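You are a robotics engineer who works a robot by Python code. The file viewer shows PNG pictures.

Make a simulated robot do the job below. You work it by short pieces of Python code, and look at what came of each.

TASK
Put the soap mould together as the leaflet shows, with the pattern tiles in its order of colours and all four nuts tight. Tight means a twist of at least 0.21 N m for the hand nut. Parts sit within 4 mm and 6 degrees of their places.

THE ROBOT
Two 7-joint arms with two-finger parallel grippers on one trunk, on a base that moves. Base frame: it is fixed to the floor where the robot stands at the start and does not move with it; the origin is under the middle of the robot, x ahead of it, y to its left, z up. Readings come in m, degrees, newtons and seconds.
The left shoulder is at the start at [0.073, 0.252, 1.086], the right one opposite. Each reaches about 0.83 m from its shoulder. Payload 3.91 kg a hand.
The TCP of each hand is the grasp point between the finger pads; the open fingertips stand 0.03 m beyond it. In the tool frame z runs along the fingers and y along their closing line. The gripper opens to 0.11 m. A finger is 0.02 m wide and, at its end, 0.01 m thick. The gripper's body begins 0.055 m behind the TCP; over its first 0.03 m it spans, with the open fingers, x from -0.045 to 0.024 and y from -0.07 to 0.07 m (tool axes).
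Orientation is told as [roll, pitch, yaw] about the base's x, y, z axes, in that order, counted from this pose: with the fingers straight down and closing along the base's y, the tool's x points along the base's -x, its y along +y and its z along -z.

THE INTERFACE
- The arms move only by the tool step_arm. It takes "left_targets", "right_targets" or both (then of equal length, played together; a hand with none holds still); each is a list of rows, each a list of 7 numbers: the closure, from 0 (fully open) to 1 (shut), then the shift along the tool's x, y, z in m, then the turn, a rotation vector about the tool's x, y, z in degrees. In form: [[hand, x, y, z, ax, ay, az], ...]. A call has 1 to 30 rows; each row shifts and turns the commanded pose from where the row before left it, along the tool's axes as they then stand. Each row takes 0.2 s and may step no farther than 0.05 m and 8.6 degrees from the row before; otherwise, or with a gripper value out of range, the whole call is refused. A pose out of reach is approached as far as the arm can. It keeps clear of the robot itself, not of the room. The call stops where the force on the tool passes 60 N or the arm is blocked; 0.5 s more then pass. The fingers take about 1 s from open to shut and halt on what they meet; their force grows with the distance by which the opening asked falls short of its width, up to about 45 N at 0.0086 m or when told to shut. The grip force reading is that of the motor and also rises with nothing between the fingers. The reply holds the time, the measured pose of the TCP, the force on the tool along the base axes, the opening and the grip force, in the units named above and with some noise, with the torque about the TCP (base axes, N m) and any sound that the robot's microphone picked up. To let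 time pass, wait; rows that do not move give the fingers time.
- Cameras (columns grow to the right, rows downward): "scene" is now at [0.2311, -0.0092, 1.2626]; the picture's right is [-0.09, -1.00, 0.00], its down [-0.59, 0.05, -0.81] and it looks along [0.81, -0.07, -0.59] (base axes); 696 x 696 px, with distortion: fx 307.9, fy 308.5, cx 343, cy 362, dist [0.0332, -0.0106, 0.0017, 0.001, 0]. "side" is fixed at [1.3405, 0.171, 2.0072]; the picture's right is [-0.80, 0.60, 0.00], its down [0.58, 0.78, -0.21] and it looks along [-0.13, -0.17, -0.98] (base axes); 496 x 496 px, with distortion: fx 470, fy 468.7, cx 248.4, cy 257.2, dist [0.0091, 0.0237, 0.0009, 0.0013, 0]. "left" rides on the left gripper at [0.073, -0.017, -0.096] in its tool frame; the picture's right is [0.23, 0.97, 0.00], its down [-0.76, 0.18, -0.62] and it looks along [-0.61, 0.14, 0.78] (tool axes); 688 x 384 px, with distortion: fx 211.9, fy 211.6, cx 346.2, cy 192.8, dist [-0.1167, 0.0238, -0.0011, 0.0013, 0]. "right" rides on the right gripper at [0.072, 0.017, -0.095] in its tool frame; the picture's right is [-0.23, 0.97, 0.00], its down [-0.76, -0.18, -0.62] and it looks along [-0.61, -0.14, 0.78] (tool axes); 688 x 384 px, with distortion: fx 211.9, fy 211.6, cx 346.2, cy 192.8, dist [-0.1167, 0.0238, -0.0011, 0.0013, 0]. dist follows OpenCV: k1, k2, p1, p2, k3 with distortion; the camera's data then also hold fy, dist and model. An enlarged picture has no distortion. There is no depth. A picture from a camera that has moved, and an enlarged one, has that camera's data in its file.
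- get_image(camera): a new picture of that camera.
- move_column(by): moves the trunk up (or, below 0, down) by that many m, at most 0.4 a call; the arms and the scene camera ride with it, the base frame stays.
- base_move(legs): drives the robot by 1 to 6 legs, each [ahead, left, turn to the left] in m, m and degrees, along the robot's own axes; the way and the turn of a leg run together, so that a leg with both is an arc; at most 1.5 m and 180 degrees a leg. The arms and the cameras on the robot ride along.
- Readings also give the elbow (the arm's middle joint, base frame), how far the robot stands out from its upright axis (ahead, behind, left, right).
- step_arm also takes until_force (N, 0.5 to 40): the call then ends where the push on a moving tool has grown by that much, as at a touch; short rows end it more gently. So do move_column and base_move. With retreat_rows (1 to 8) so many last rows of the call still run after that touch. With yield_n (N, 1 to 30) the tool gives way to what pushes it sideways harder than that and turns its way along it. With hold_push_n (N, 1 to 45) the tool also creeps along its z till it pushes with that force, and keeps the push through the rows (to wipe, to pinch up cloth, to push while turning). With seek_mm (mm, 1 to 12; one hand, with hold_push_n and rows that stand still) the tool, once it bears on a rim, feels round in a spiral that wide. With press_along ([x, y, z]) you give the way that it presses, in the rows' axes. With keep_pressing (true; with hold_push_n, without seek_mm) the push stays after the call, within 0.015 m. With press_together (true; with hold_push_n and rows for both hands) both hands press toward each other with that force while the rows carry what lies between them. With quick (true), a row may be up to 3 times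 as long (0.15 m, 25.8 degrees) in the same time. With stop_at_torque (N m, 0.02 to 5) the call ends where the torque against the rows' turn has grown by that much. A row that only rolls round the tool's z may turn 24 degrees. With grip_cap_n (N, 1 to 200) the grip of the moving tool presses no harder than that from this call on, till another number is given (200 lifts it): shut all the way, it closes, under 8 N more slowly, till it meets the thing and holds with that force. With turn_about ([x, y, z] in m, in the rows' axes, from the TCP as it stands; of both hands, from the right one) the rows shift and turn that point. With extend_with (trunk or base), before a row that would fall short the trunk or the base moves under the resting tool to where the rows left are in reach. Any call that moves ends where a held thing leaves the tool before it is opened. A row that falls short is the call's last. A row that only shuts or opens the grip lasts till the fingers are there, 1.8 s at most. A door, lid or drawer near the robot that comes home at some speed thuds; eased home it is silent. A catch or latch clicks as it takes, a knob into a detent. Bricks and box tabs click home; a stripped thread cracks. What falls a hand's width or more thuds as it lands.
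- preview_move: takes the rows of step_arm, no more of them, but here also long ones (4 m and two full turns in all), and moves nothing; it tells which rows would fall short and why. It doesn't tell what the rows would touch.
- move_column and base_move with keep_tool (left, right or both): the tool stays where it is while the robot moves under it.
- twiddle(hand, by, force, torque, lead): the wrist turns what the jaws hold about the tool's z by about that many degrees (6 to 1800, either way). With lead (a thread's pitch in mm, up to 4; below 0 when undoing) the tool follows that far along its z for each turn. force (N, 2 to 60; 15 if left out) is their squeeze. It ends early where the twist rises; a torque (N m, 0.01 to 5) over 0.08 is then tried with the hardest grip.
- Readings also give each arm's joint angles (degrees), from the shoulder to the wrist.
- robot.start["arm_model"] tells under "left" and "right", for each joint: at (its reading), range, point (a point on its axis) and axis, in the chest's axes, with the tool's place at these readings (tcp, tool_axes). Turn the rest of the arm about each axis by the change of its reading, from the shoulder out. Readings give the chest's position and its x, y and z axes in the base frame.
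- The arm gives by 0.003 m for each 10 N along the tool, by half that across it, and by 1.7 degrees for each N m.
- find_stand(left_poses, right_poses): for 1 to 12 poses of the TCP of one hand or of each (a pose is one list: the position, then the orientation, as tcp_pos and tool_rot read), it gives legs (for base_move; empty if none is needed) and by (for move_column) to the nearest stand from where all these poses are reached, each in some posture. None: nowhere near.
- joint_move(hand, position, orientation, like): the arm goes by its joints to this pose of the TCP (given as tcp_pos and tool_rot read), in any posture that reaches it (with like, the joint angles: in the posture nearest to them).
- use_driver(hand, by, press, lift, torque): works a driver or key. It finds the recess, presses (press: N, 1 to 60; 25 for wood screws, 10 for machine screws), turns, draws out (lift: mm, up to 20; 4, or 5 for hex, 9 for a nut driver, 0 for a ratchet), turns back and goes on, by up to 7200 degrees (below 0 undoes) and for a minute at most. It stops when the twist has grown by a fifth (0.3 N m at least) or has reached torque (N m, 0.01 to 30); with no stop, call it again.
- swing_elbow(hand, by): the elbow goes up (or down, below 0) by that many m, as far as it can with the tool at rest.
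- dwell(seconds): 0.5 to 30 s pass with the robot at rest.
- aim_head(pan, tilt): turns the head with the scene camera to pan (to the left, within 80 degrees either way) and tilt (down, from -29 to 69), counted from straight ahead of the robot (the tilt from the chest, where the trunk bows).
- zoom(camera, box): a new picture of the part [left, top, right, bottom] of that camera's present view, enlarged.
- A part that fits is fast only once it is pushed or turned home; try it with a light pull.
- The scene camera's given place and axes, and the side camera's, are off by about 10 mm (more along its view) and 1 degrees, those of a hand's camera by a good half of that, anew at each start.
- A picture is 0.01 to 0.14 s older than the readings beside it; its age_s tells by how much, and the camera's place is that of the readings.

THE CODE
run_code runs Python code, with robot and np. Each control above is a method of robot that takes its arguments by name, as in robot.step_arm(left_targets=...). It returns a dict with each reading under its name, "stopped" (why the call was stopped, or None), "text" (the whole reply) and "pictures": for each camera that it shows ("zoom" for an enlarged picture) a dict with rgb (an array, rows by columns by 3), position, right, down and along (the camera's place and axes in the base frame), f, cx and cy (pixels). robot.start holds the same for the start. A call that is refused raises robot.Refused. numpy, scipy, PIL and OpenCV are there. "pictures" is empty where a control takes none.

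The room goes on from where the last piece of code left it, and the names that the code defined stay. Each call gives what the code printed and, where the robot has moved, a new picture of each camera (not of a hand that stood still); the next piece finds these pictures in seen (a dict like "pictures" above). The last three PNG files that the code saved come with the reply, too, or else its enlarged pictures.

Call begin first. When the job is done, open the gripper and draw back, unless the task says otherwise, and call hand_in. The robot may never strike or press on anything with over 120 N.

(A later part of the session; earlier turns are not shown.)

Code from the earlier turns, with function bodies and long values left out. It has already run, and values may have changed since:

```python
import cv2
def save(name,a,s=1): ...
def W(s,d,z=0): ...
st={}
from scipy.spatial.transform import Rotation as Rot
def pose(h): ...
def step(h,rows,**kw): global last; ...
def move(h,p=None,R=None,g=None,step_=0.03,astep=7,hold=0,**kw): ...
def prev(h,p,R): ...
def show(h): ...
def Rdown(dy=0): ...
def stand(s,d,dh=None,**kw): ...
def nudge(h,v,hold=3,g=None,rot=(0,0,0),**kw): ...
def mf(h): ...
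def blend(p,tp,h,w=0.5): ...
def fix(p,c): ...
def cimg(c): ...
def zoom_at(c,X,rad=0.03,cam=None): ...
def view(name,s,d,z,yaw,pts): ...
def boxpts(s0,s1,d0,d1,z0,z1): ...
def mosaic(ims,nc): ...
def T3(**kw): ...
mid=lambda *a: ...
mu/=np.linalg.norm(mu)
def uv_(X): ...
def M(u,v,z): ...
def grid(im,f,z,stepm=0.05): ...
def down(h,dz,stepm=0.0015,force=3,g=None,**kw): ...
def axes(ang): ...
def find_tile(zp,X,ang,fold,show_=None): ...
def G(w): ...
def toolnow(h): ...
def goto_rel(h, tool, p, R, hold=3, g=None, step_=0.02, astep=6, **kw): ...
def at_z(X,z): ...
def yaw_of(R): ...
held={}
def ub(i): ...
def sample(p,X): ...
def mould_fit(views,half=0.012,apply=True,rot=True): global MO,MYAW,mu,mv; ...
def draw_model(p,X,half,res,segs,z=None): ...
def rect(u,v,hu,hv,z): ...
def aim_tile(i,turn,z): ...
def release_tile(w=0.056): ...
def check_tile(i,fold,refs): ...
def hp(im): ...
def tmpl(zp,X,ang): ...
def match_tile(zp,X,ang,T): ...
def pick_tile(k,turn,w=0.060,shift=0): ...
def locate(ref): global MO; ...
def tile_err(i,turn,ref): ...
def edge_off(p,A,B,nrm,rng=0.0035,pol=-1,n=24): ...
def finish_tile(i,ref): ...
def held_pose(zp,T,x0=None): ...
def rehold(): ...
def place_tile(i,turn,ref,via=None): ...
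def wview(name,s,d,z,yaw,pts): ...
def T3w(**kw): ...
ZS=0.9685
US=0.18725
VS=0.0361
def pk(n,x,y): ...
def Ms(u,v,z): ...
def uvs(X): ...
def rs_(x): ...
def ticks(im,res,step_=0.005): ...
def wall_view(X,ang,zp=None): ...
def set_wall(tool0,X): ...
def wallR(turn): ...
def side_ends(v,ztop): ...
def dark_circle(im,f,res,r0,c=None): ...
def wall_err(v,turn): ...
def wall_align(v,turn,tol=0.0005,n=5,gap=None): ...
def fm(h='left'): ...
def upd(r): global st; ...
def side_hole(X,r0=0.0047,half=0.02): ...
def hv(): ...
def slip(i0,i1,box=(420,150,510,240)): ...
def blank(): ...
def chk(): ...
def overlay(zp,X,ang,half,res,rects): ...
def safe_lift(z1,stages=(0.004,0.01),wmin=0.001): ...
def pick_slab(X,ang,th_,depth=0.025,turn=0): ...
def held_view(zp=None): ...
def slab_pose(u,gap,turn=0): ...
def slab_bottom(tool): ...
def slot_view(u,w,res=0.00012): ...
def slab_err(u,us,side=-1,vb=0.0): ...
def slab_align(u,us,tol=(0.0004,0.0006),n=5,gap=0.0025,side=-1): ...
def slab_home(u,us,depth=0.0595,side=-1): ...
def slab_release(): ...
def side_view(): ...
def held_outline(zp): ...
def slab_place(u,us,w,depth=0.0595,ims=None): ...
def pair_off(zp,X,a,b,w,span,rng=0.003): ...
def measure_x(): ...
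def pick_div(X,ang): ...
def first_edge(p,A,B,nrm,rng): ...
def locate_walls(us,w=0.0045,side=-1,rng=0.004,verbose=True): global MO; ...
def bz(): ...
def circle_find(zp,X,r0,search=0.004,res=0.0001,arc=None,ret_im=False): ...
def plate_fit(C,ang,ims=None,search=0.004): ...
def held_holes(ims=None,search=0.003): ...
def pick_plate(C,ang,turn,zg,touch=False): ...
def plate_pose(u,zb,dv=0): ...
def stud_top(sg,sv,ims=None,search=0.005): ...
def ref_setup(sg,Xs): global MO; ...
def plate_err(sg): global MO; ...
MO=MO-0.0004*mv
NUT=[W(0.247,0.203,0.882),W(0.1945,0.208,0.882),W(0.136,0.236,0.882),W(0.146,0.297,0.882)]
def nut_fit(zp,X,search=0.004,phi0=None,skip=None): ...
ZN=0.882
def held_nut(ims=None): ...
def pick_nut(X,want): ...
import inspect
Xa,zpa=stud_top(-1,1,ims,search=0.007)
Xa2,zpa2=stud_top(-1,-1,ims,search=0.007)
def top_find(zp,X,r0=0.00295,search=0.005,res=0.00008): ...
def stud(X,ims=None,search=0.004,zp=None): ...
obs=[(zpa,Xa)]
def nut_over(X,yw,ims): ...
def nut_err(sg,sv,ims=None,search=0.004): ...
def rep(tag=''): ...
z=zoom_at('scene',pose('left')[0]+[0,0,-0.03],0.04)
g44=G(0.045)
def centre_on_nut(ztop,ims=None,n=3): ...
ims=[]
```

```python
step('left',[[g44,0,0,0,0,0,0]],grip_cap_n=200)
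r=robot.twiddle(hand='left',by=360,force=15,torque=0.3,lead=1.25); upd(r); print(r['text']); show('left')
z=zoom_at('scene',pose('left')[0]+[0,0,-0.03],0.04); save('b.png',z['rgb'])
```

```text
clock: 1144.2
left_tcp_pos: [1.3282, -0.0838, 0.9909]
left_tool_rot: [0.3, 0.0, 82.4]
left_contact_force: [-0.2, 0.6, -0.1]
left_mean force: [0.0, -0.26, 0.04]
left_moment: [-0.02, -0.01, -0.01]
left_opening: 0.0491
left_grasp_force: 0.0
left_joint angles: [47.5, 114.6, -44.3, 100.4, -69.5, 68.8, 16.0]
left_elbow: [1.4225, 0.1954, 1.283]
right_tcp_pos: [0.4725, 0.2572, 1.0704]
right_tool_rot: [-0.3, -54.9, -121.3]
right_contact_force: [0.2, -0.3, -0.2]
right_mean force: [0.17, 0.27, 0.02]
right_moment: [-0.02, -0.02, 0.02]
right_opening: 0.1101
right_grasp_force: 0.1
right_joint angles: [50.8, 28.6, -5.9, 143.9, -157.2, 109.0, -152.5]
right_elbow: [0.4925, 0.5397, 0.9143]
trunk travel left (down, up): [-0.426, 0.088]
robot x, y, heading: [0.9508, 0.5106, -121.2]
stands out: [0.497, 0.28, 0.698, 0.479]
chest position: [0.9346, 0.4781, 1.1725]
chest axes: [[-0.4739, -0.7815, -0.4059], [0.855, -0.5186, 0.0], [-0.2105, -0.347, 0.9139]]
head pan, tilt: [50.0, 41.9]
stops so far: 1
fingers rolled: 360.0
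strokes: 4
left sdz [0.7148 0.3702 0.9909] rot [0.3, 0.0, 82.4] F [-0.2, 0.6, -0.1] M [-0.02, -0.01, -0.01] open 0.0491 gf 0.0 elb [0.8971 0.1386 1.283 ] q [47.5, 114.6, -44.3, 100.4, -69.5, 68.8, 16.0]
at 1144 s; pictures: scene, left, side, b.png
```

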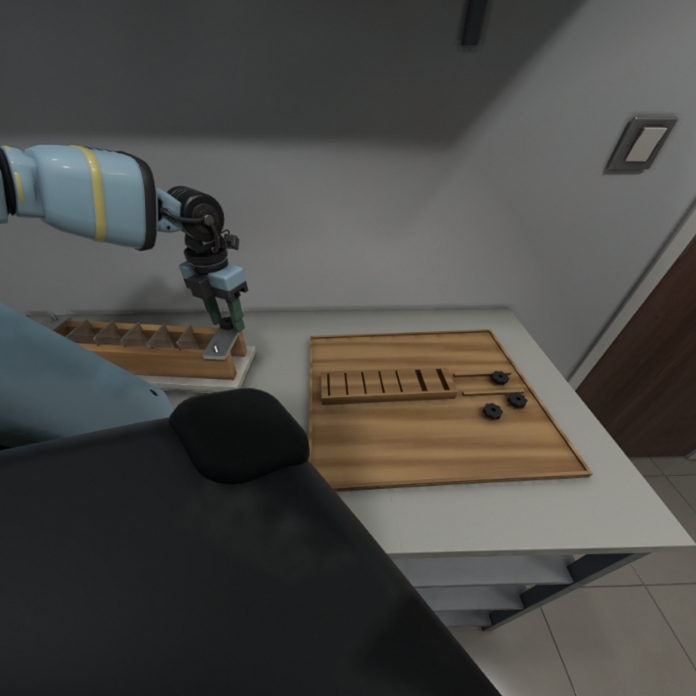

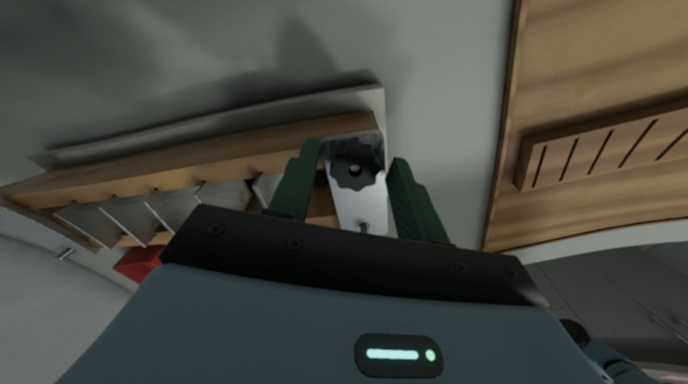

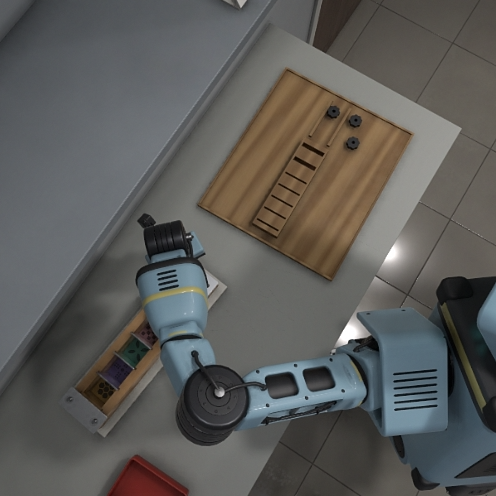

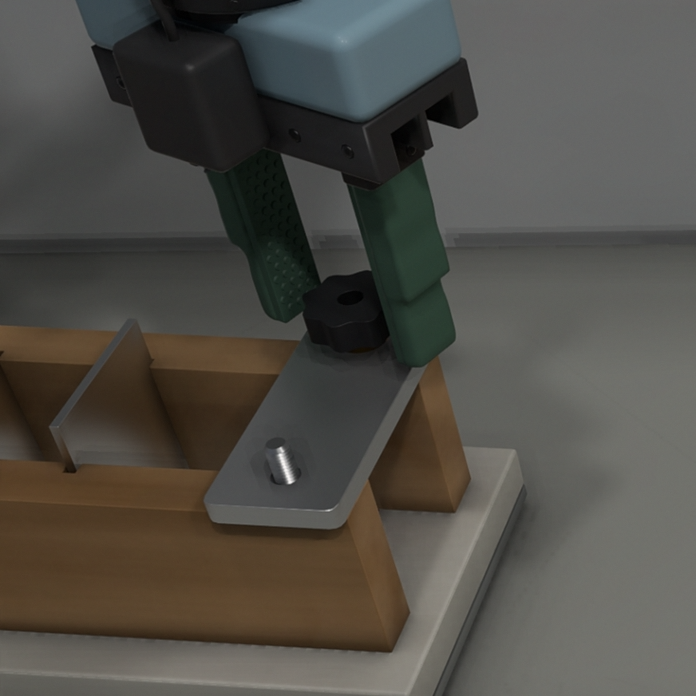

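```python
nudge('left',[0,0,0.001],hold=2)
ims=[]; Xn=centre_on_nut(0.9902-0.01677-0.00125,ims); show('left')
r=robot.twiddle(hand='left',by=720,force=15,torque=0.3,lead=1.25); upd(r); print(r['stopped'],r['text'][-260:]); show('left')
centre_on_nut(0.9902-0.01677-0.003,ims,n=1); save('a.png',mosaic(ims,2))
z=zoom_at('scene',pose('left')[0]+[0,0,-0.03],0.04); save('b.png',z['rgb'])
```

```text
nut in tool [-0.81  0.92 19.83] k 1.01 s 0.339 dphi -0.8 tilt [-0.06 -0.33]
  nut in tool [ 0.05  0.52 20.15] k 1.01 s 0.339 dphi 0.2 tilt [ 0.37 -0.15]
left sdz [0.715  0.3684 0.9927] rot [0.0, 0.3, 81.4] F [-0.1, 0.4, -0.6] M [0.01, 0.01, 0.0] open 0.0449 gf 0.0 elb [0.897  0.1374 1.2849] q [47.9, 115.0, -44.7, 101.1, -69.7, 68.3, 15.4]
the twist at the wrist rose to the torque asked for ion: [0.9346, 0.4781, 1.1725]
chest axes: [[-0.4739, -0.7815, -0.4059], [0.855, -0.5186, 0.0], [-0.2105, -0.347, 0.9139]]
head pan, tilt: [50.0, 41.9]
stops so far: 1
fingers rolled: 449.0
strokes: 5
stopped: the twist at the wrist rose to the torque asked for
left sdz [0.7163 0.3695 0.9911] rot [0.2, 0.2, -9.8] F [-0.6, -0.2, -0.7] M [0.03, -0.01, 0.0] open 0.0497 gf 0.2 elb [0.8903 0.1387 1.2888] q [46.2, 115.1, -44.0, 100.5, -68.9, 68.0, -76.4]
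  nut in tool [-0.51  1.08 20.57] k 1.01 s 0.274 dphi 17.8 tilt [-0.18 -0.2 ]
at 1185 s; pictures: scene, left, side, a.png, b.png
```

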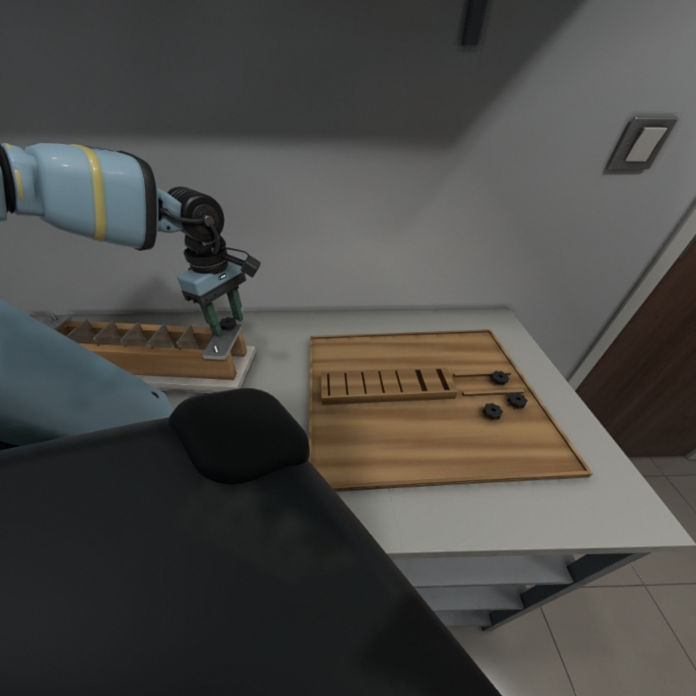

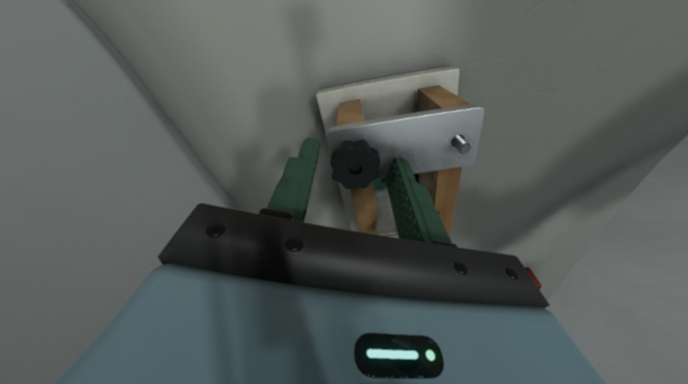

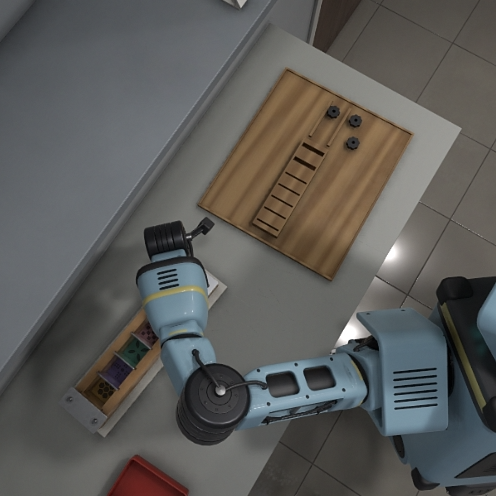

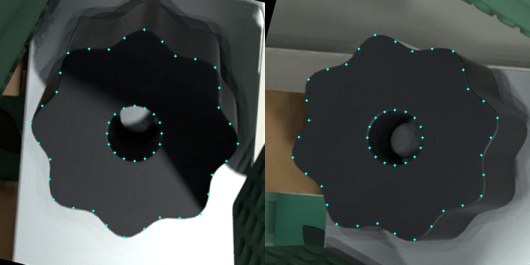

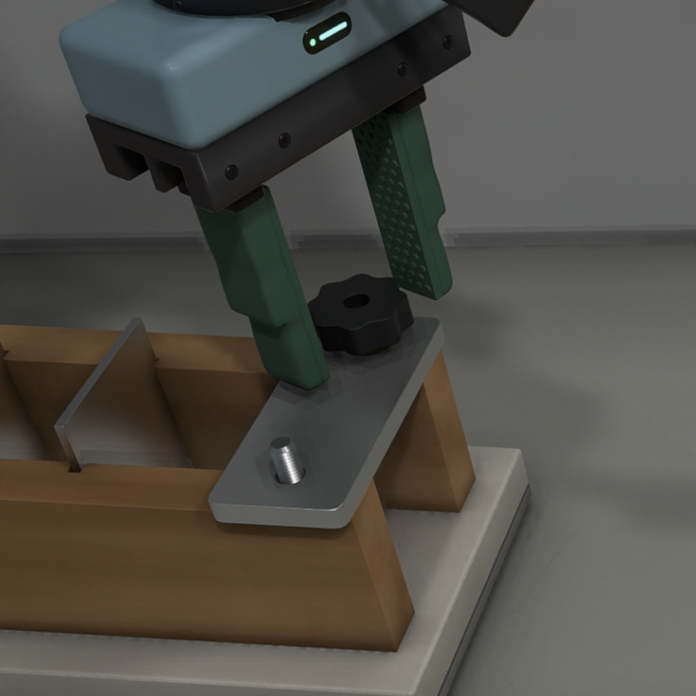

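```python
step('left',[[G(0.06),0,0,0,0,0,0]]*2)
move('left',at_z(pose('left')[0],1.05),step_=0.015,hold=1)
r=robot.swing_elbow(hand='left',by=-0.07); upd(r); show('left')
def to_tray(i,want,s_stand):
    X=NUT[i] if len(NUT[i])==3 else W(NUT[i][0],NUT[i][1],ZN)
    stand(s_stand,-0.315)
    R=Rdown(want); print(prev('left',at_z(X,1.05),R)[:300])
    return X,R
print(NUT)
X,R=to_tray(1,90,0.47)
```

```text
left sdz [0.7162 0.3661 1.0505] rot [0.2, 0.2, -9.8] F [-0.6, 0.6, 0.0] M [-0.02, 0.03, 0.0] open 0.0593 gf 0.1 elb [0.9181 0.1332 1.235 ] q [73.7, 108.0, -49.3, 99.4, -78.1, 90.1, -72.8]
[array([ 0.8314, -0.0827,  0.882 ]), array([ 0.7836, -0.105 ,  0.882 ]), array([ 0.7379, -0.1509,  0.882 ]), array([ 0.7677, -0.2051,  0.882 ])]
stand [  0.4699  -0.3148 -50.8405] None t 1.8
every row is in reach
at 1190 s; pictures: scene, right, left, side
```

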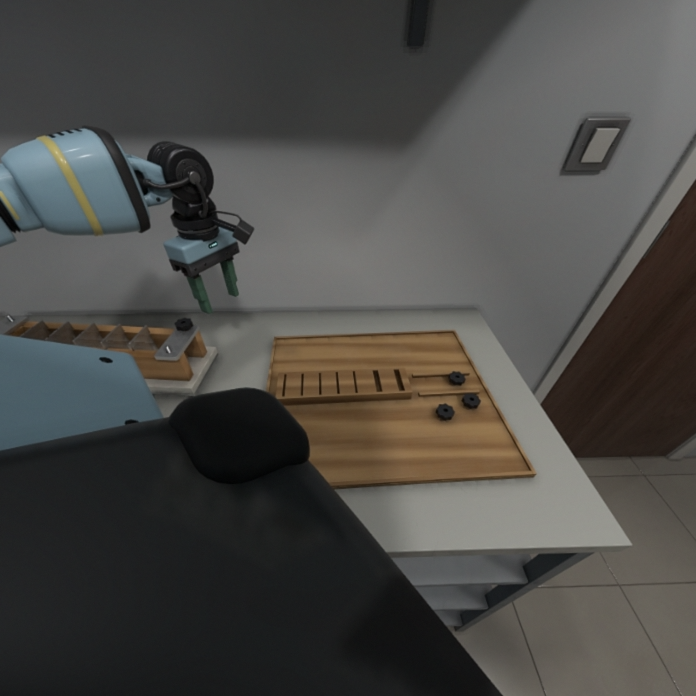

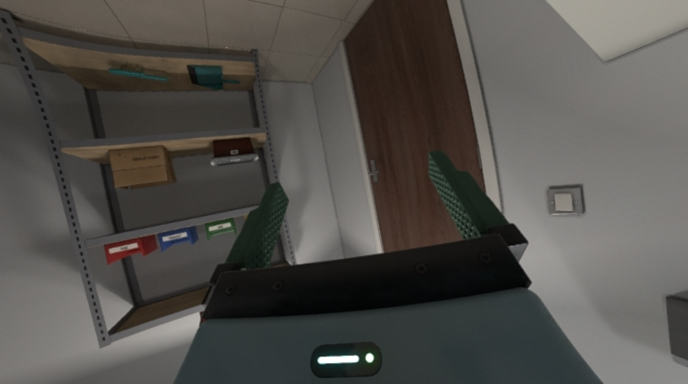

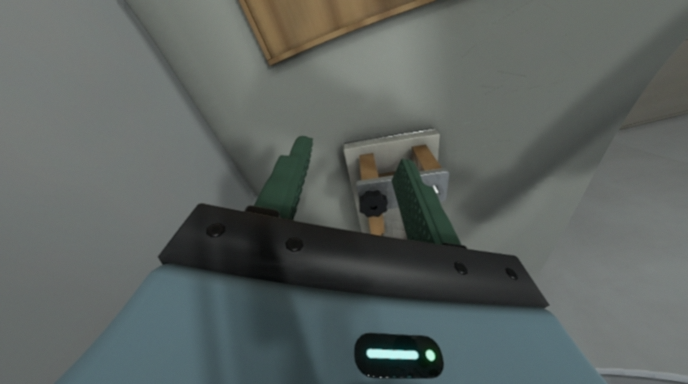

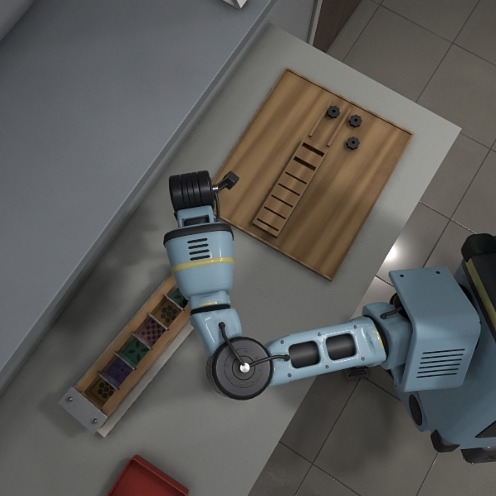

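```python
move('left',at_z(X,1.04),R,g=G(0.07),step_=0.03,hold=1); move('left',at_z(X,0.94),R,step_=0.015,hold=3); show('left')
ok=pick_nut(X,90); print(ok); show('left')
```

```text
left sdz [0.1942 0.2095 0.9411] rot [-0.5, 0.0, 19.7] F [-0.5, 0.0, 0.0] M [0.03, 0.01, 0.01] open 0.0697 gf 0.0 elb [0.4996 0.2357 1.1175] q [101.9, 40.4, -78.9, 91.3, -99.3, 93.6, 10.8]
nut [0.1942 0.207  0.882 ] 31.0 1.01 0.345 yaw 98.5
  off [ 0.51 -0.34 -0.  ] 0.345
  off [ 0.37  0.75 -0.  ] 0.344
  off [-0.27 -0.55 -0.  ] 0.343
  x off -0.14 0.9007 0.338
grip 0.0319 26.1 [0.16 0.22 0.07]
{'top': np.float64(-0.019040465533654127), 'tilt': np.float64(-0.12406687246715987), 'x': 0.00018051894750371794, 'y': 0.0005, 'h': 0.014000000000000012}
nut in hand [ 0.02  1.08 19.04] k 1.01 0.329
 lift 0.9038 [ 0.06 -0.06  0.03] 0.0319
 lift 0.9138 [ 0.17  0.09 -0.33] 0.0319
nut in hand [ 0.09  1.07 19.04] k 1.01 0.328
True
left sdz [0.1952 0.2069 0.9247] rot [0.2, -0.1, 28.1] F [-0.2, -0.6, 0.2] M [-0.02, 0.01, 0.02] open 0.0319 gf 26.4 elb [0.5035 0.2361 1.1083] q [100.7, 40.6, -80.0, 91.3, -99.7, 91.6, 19.1]
at 1207 s; pictures: scene, left, side, a.png
```

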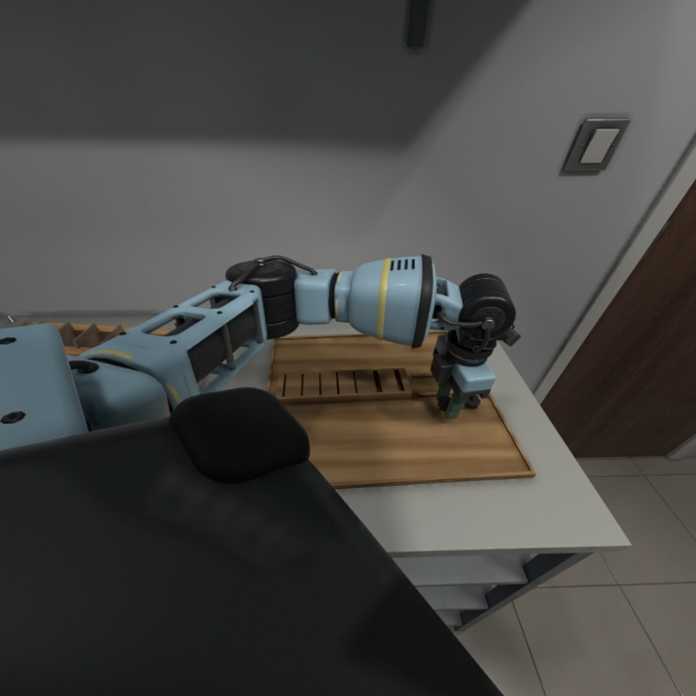

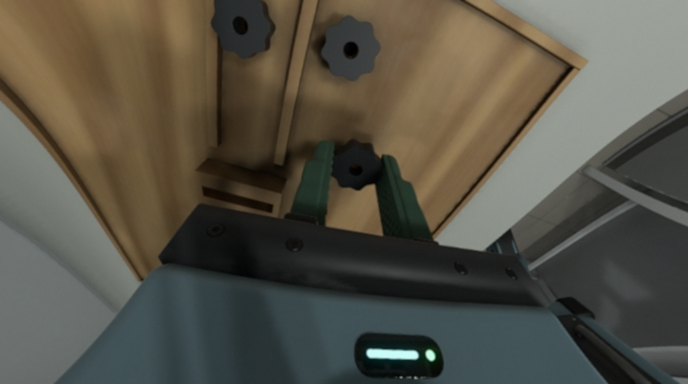

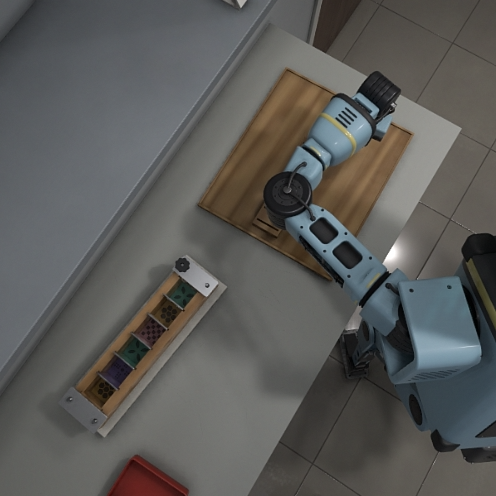

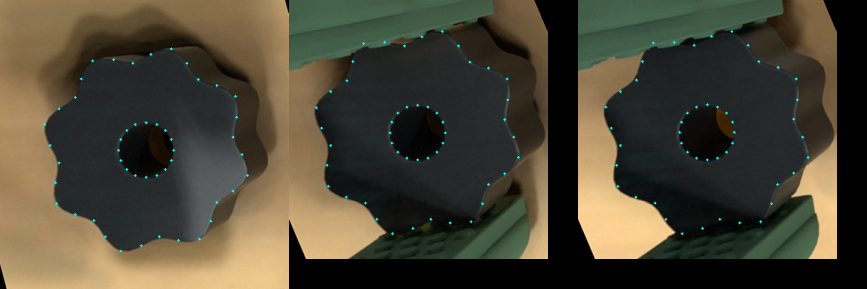

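```python
def carry_to(sg,sv,s_stand,yw=262):
    global MO
    move('left',at_z(pose('left')[0],1.05),step_=0.012,hold=1); assert st['left_opening']>0.028
    stand(s_stand,-0.315)
    X=M(sg*US,sv*VS,ZS); R=Rdown(120); move('left',at_z(X,1.05),R,step_=0.025,astep=7,hold=0)
    R=Rdown(yw); move('left',at_z(X,1.035)-R[:,0]*0.025,R,step_=0.02,astep=8,hold=3); show('left')
    ims=[]; Xh,zp=stud(X,ims,0.007); q=held_nut(ims); ims[-1]=cv2.resize(ims[-1],(280,280)); save('a.png',mosaic(ims,2)); held['x'],held['y']=q[:2]
    return Xh
DXY=np.array([0.0008,-0.0002,0])
def nut_over(X,yw,ims):
    h='left'; R=Rdown(yw); off=np.array([held['x'],held['y'],0])+DXY; zh=ZS-held['top']+held['h']+0.006
    move(h,at_z(X,zh)-R@off-R[:,0]*0.025,R,step_=0.008,astep=8,hold=4)
    for it in range(2):
        X,zp=stud(X,ims if it==0 else None,0.003); pp,RR=zp['tool']; q=RR.T@(X-pp); tl=np.degrees(Rot.from_matrix(R@RR.T).as_rotvec())
        print('  stud in tool',(q*1000).round(2),'tilt',tl.round(2))
        e=at_z(X,zh)-R@off-R[:,0]*0.025-pp
        if np.abs(tl[:2]).max()<0.35: break
        if it<1: goto_rel(h,zp['tool'],pp+e,R,hold=4)
    goto_rel(h,zp['tool'],at_z(X,zh)-R@off,R,hold=4,step_=0.007)
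    pp,RR=toolnow(h); lo=X-pp-RR@(off+[0,0,0.035]); print('  left over',(lo*1000).round(2))
    if np.hypot(*lo[:2])>0.0009: nudge(h,at_z(lo,0)*0.6,hold=3)
    return X
Xh=carry_to(-1,-1,0.56)
```

```text
stand [  0.5651  -0.3129 -50.6405] None t 1.7
left sdz [0.6972 0.2959 1.0342] rot [0.2, -0.1, -168.5] F [-0.7, 0.1, 0.1] M [0.02, -0.03, -0.02] open 0.0319 gf 25.6 elb [0.9453 0.1175 1.1922] q [104.4, 109.3, -73.0, 117.7, -83.6, 95.8, 141.9]
stud [-183.74  -31.86  968.5 ] moved [3.51 4.24] 2.99 0.053
nut in hand [-0.2   1.29 19.04] k 1.01 0.305
at 1220 s; pictures: scene, right, left, side, a.png
```

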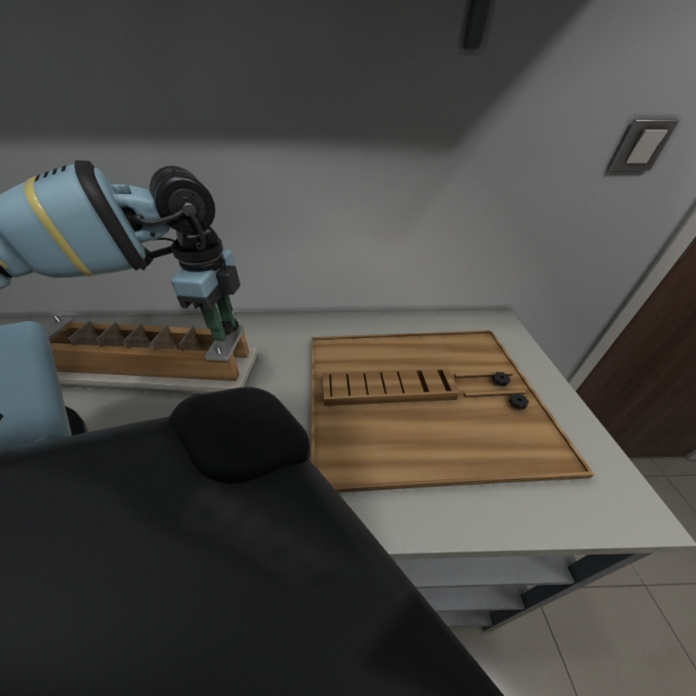

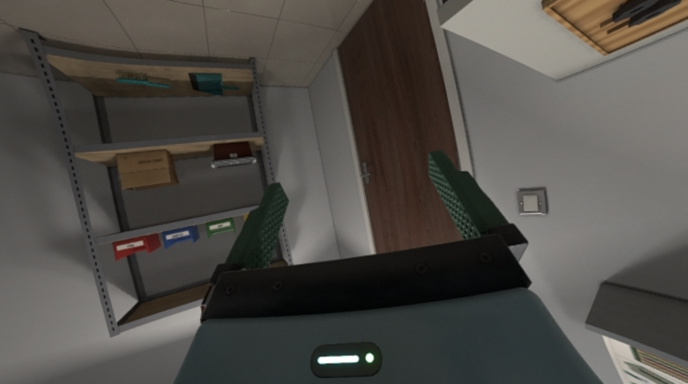

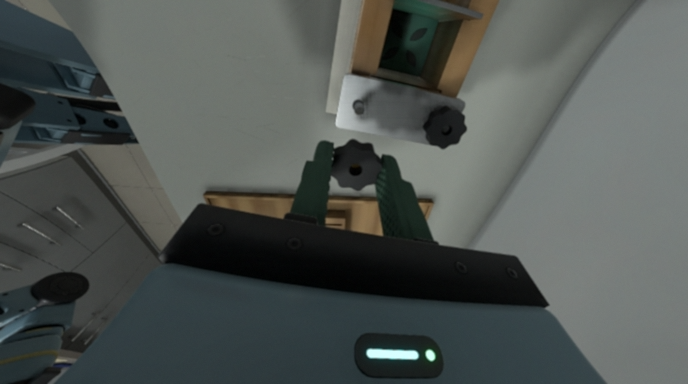

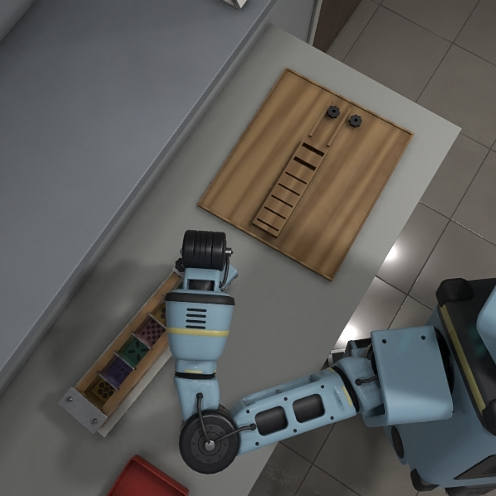

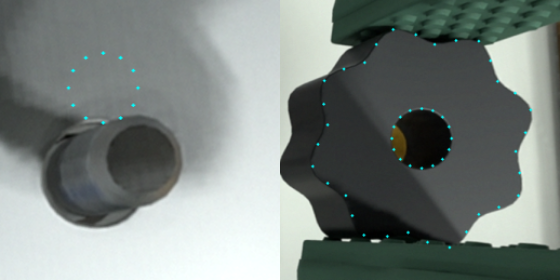

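```python
src=inspect.getsource(top_find)
src=src.replace("m1=cv2.filter2D(g.astype(np.float64),-1,K.astype(np.float64)); m2=cv2.filter2D(g.astype(np.float64)**2,-1,K.astype(np.float64)); SD=np.sqrt(np.maximum(m2-m1*m1,0))",
 "hp=(g-cv2.GaussianBlur(g,(0,0),3)).astype(np.float64); SD=np.sqrt(np.maximum(cv2.filter2D(hp**2,-1,K.astype(np.float64)),0))").replace("-1.5*np.maximum(ndi.map_coordinates(SD,[cy,cx],order=1)-0.015,0)","-4*np.maximum(ndi.map_coordinates(SD,[cy,cx],order=1)-0.004,0)").replace("ri=int(rp*0.82)","ri=int(rp*0.75)")
exec(src)
ims=[]; stud(M(-US,VS,ZS),ims,0.007,zpa); stud(M(-US,-VS,ZS),ims,0.007,zpa2)
for zp,X_ in obs[1:]: stud(M(-US,VS,ZS),ims,0.007,zp)
Xh,zp=stud(M(-US,-VS,ZS),ims,0.007); save('a.png',mosaic(ims,5))
```

```text
stud [-187.48   34.49  968.5 ] moved [-0.23 -1.61] 2.95 0.188
stud [-187.48  -38.27  968.5 ] moved [-0.23 -2.17] 3.08 0.22
stud [-187.93   33.88  968.5 ] moved [-0.68 -2.22] 2.9 0.422
stud [-186.74   34.15  968.5 ] moved [ 0.51 -1.95] 2.91 0.275
stud [-187.44  -37.76  968.5 ] moved [-0.19 -1.66] 2.95 0.231
at 1220 s; pictures: a.png
```

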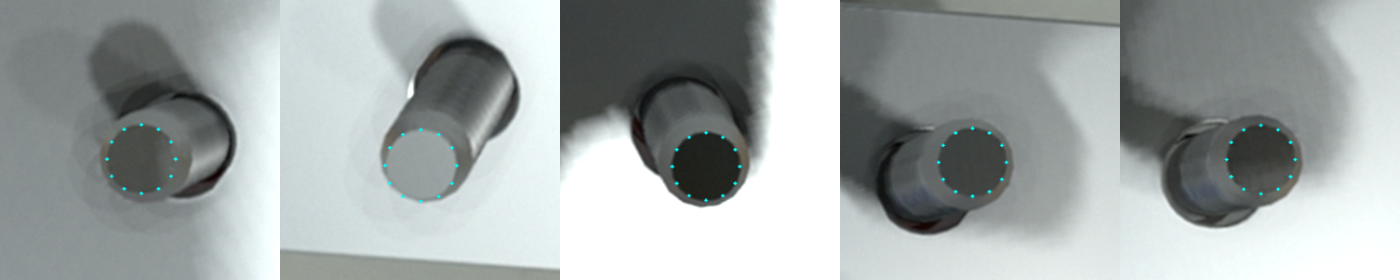

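```python
def nb(): return round(pose('left')[0][2]+held['top']-held['h'],4)
ims=[]; Xs=nut_over(Xh,262,ims)
hit=down('left',0.018,0.0008,2.5); nudge('left',[0,0,0],hold=3); rep('touch'); print(hit,'nut bottom',nb())
held_nut(ims); ims[-1]=cv2.resize(ims[-1],(280,280)); save('a.png',mosaic(ims,2))
z=zoom_at('scene',pose('left')[0]+[0,0,-0.03],0.04); save('b.png',z['rgb'])
```

```text
stud [-186.83  -37.27  968.5 ] moved [0.61 0.49] 2.91 0.415
  stud in tool [26.76  2.98 40.44] tilt [-0.12 -0.01 -0.42]
  left over [ 0.5  -0.11 -4.68]
STOP: stopped in row 12 (left hand): the force on the tool changed by as much as was asked; the commanded pose now lies on the row's line, as far along as the tool got
touch z 0.9982 yaw -98.2 j7 137.6 F,M (array([-0.9,  0.1, -0.2]), array([ 0.01, -0.03, -0.02])) open 0.0319 26.1
True nut bottom 0.9652
nut in hand [-0.23  1.06 19.04] k 1.01 0.304
at 1227 s; pictures: scene, left, side, a.png, b.png
```

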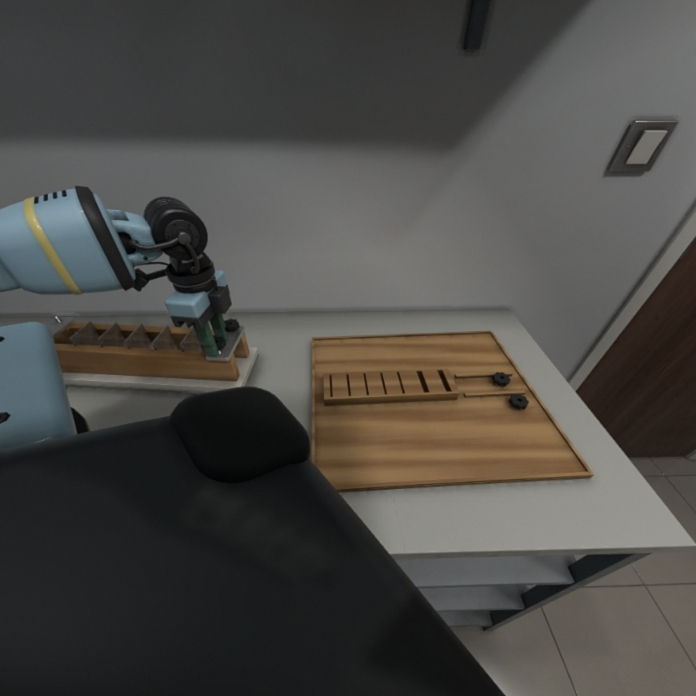

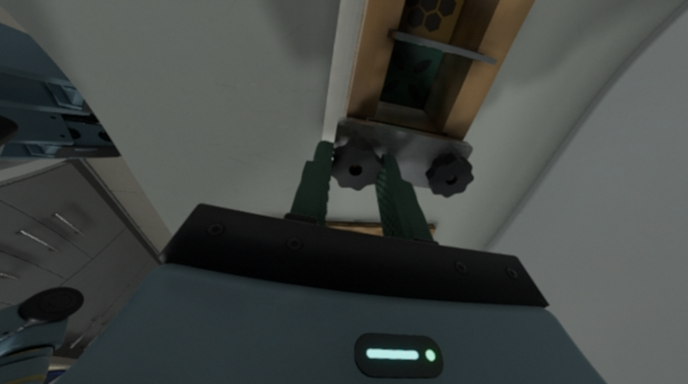

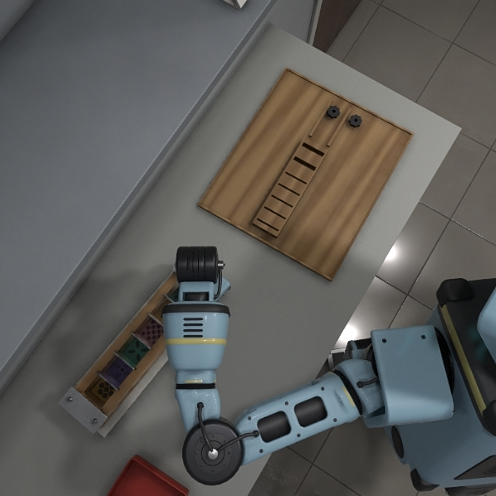

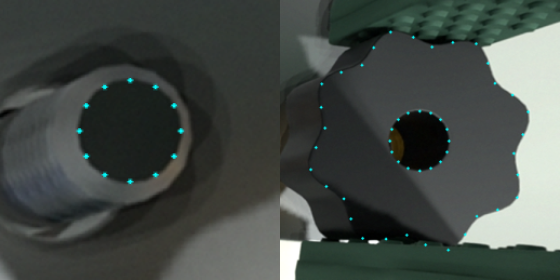

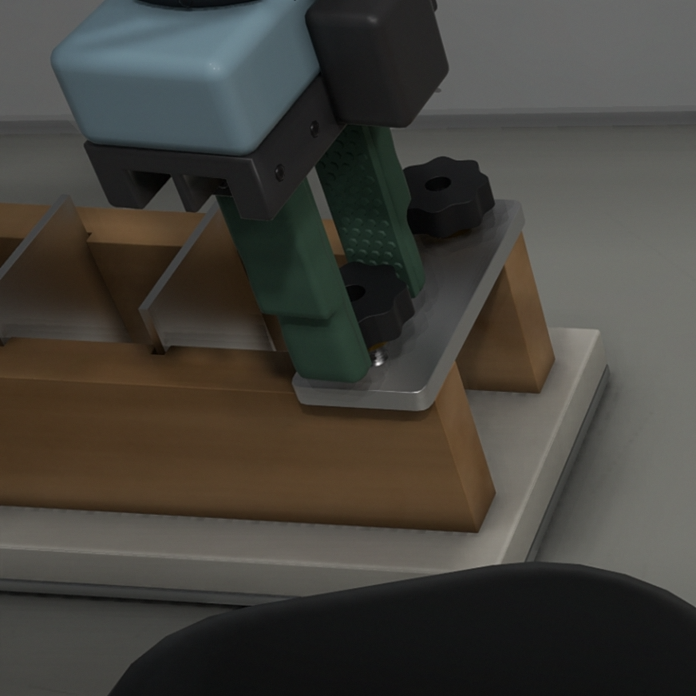

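```python
r=step('left',[[1,0,0,0,0,0,0]]*10,hold_push_n=4); rep('push'); print('nut bottom',nb())
z=zoom_at('scene',pose('left')[0]+[0,0,-0.03],0.04); save('b.png',z['rgb'])
```

```text
push z 0.9936 yaw -98.2 j7 137.6 F,M (array([-1.6,  1.9,  2.2]), array([-0.04, -0.04,  0.  ])) open 0.0318 25.6
nut bottom 0.9606
at 1229 s; pictures: scene, left, side, b.png
```

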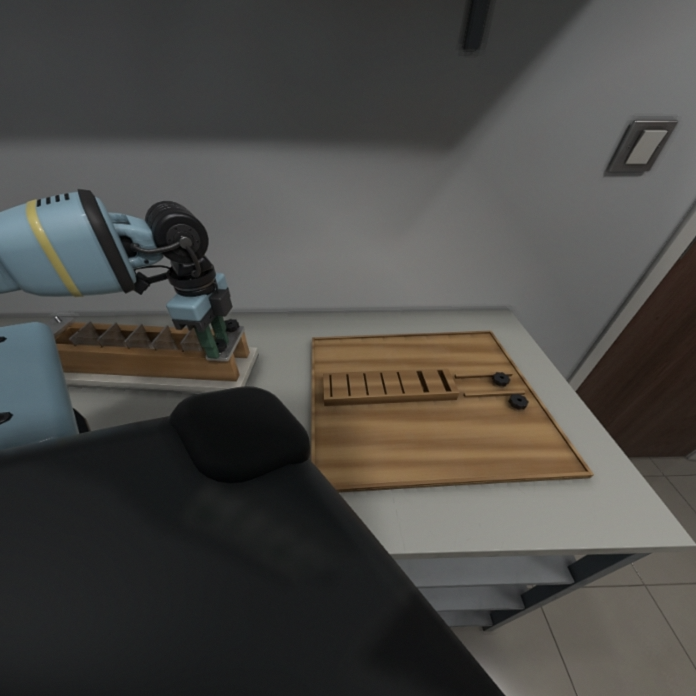

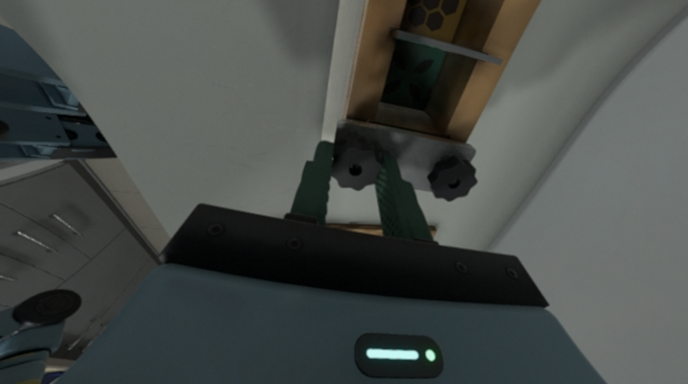

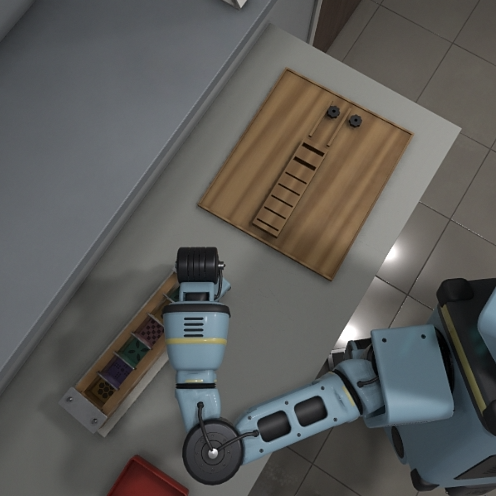

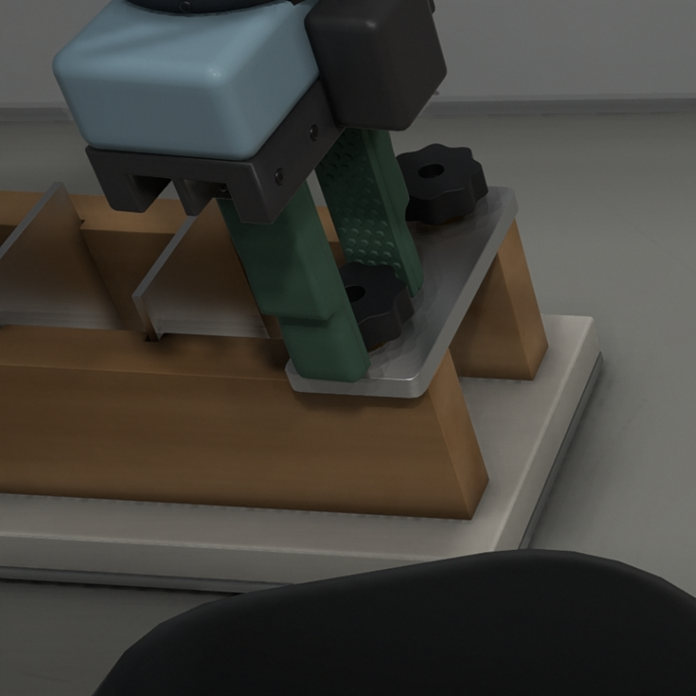

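```python
def start_thread():
    for i in range(4):
        F=mf('left'); p_,R_=pose('left'); ease=R_.T@at_z(F,0)*0.00013
        r=step('left',[[1,float(ease[0]),float(ease[1]),0,0,0,12]]+[[1,0,0,0,0,0,12]]*5+[[1,0,0,0,0,0,0]]*2,hold_push_n=3,stop_at_torque=0.15,turn_about=[0.0004,0.0004,0]); rep(i)
        if r['stopped'] or np.hypot(*mf('left')[:2])>8: return False
    up=0
    for i in range(5):
        nudge('left',[0,0,0.0008],hold=4); up+=1; rep('pull')
        if mf('left')[2]<-2.5: break
    okk=mf('left')[2]<-2.5
    if okk: nudge('left',[0,0,-0.001],hold=3); rep()
    return okk
ok=start_thread(); print(ok,nb())
z=zoom_at('scene',pose('left')[0]+[0,0,-0.03],0.04); save('b.png',z['rgb'])
```

```text
0 z 0.9927 yaw -170.2 j7 65.4 F,M (array([-2.4,  0.4,  2.5]), array([-0.01,  0.03,  0.05])) open 0.0318 26.0
1 z 0.9936 yaw 117.7 j7 -6.7 F,M (array([ 0.4, -0. ,  2.6]), array([-0.02,  0.  , -0.02])) open 0.0318 25.3
2 z 0.9938 yaw 45.9 j7 -78.8 F,M (array([-0. ,  0.3,  2.8]), array([ 0.  , -0.05,  0.04])) open 0.0318 25.7
3 z 0.9926 yaw -26.4 j7 -151.2 F,M (array([-0.4,  0.4,  2.9]), array([0.01, 0.04, 0.03])) open 0.0318 25.4
pull z 0.9926 yaw -26.2 j7 -150.8 F,M (array([1.8, 0.2, 0.3]), array([ 0.03,  0.04, -0.02])) open 0.0318 26.0
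pull z 0.9926 yaw -26.2 j7 -150.8 F,M (array([ 2.5, -0.2, -2.1]), array([ 0.01,  0.02, -0.02])) open 0.0318 25.4
pull z 0.9926 yaw -26.2 j7 -150.8 F,M (array([ 2.6, -0.2, -4.4]), array([-0.03,  0.  ,  0.  ])) open 0.0318 25.6
 z 0.9926 yaw -26.2 j7 -150.9 F,M (array([ 0.8,  0.1, -2.6]), array([-0.04,  0.02, -0.04])) open 0.0318 25.3
True 0.9596
at 1241 s; pictures: scene, left, side, b.png
```

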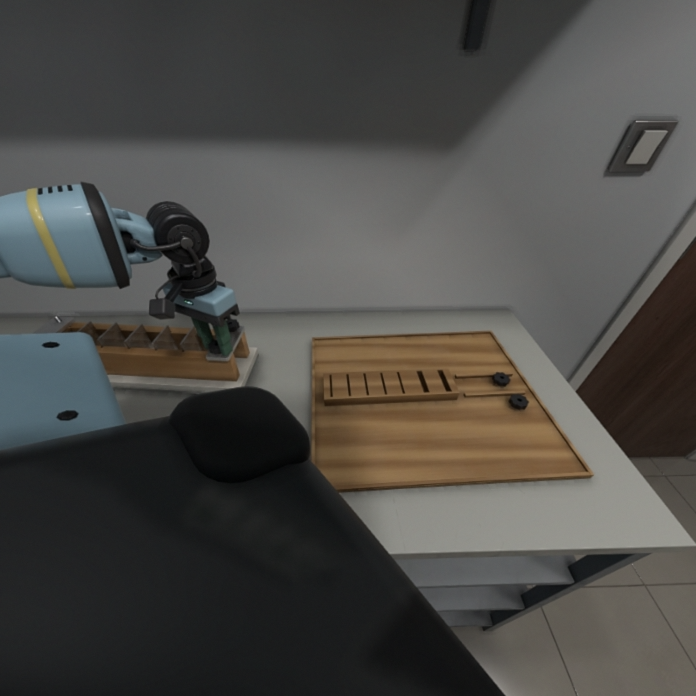

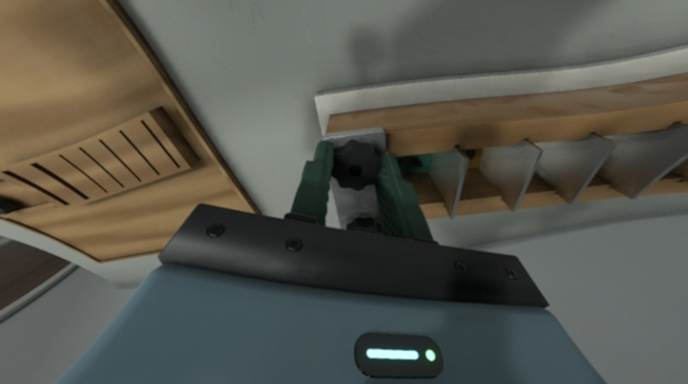

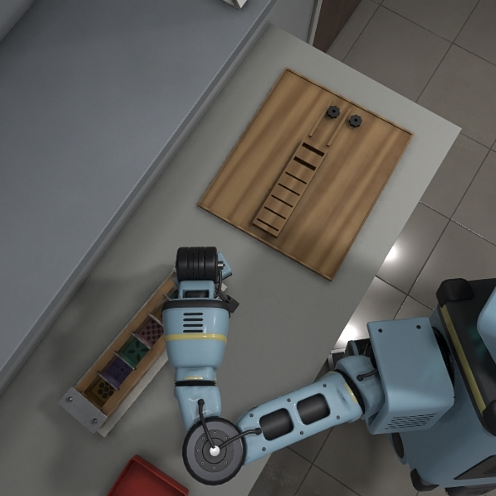

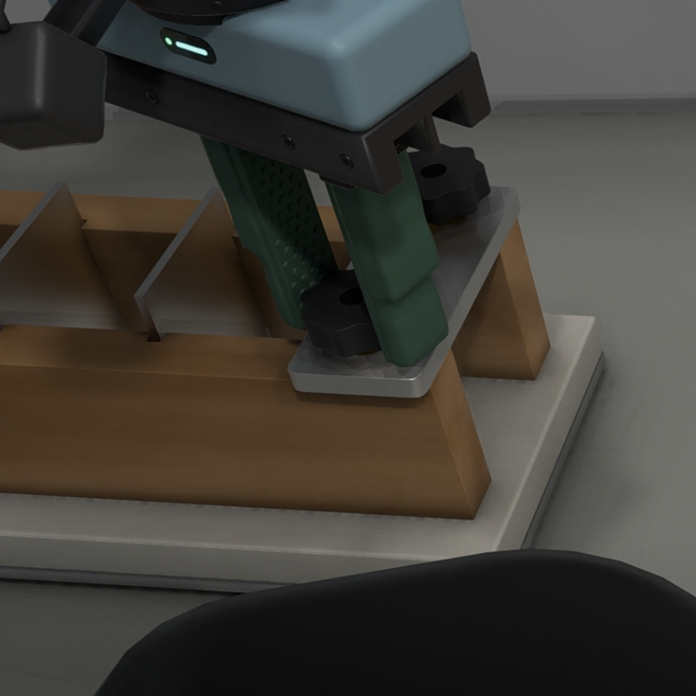

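```python
def run_down():
    nudge('left',[0,0,-0.0006],hold=2)
    zt=pose('left')[0][2]+held['top']+0.0013
    step('left',[[g44,0,0,0,0,0,0]]*3,grip_cap_n=200); rep('open')
    nudge('left',[0,0,max(0,0.9925-pose('left')[0][2])],hold=1)
    step('left',[[g44,0,0,0,0,0,-15]]*12+[[g44,0,0,0,0,0,0]]*3); rep('back')
    ims=[]; tot=0
    for by in (360,540,360):
        centre_on_nut(zt-tot/360*0.00125,ims)
        r=robot.twiddle(hand='left',by=by,force=15,torque=0.3,lead=1.25); upd(r); tot+=r['fingers rolled']; print(r['stopped'],r['fingers rolled']); show('left')
        if r['stopped']: break
        nudge('left',[0,0,max(0,0.9925-pose('left')[0][2])],hold=2)
    X=centre_on_nut(zt-tot/360*0.00125,ims,n=1); save('a.png',mosaic(ims,4))
    z=zoom_at('scene',pose('left')[0]+[0,0,-0.03],0.04); save('b.png',z['rgb']); return X,tot
Xn2,tot=run_down(); print(Xn2,tot)
```

```text
open z 0.991 yaw -26.2 j7 -150.7 F,M (array([ 0.6, -0. , -0.1]), array([-0.02,  0.  ,  0.02])) open 0.0456 0.0
back z 0.9943 yaw 154.0 j7 29.0 F,M (array([ 0.3,  0.1, -0.2]), array([-0.01, -0.  ,  0.03])) open 0.0456 0.0
  nut in tool [ 0.17 -0.25 19.14] k 1 s 0.326 dphi 1.6 tilt [-0.08  0.16]
  nut in tool [-0.21  1.15 19.01] k 1 s 0.327 dphi 0.1 tilt [ 0.13 -0.34]
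  nut in tool [ 0.3   0.76 19.65] k 1.01 s 0.332 dphi -0.4 tilt [0.02 0.09]
None 360.0
left sdz [0.7222 0.2962 0.9936] rot [0.1, -0.4, -95.2] F [-0.3, -0.5, 0.1] M [-0.02, 0.01, 0.0] open 0.0499 gf 0.1 elb [0.9375 0.0969 1.2822] q [66.3, 119.5, -59.0, 117.9, -76.2, 69.6, -151.7]
  nut in tool [-0.65  0.38 19.54] k 1.01 s 0.292 dphi 0.2 tilt [0.36 0.04]
  nut in tool [ 1.01  0.74 19.13] k 1 s 0.294 dphi -0.3 tilt [-0.24 -0.09]
  nut in tool [-0.61  1.56 19.95] k 1.01 s 0.293 dphi 0.3 tilt [0.23 0.01]
the twist at the wrist rose to the torque asked for 466.0
left sdz [0.721  0.2971 0.9904] rot [-0.1, -0.4, 6.4] F [-0.8, -0.3, -1.3] M [0.01, -0.01, -0.01] open 0.0497 gf 0.1 elb [0.8978 0.1029 1.3359] q [47.2, 126.2, -51.3, 117.9, -67.8, 57.4, -54.0]
  nut in tool [-0.15  0.82 19.25] k 1.01 s 0.295 dphi -7.4 tilt [-0.02  0.53]
[ 1.3099 -0.0113  0.972 ] 826.0
at 1316 s; pictures: scene, left, side, a.png, b.png
```

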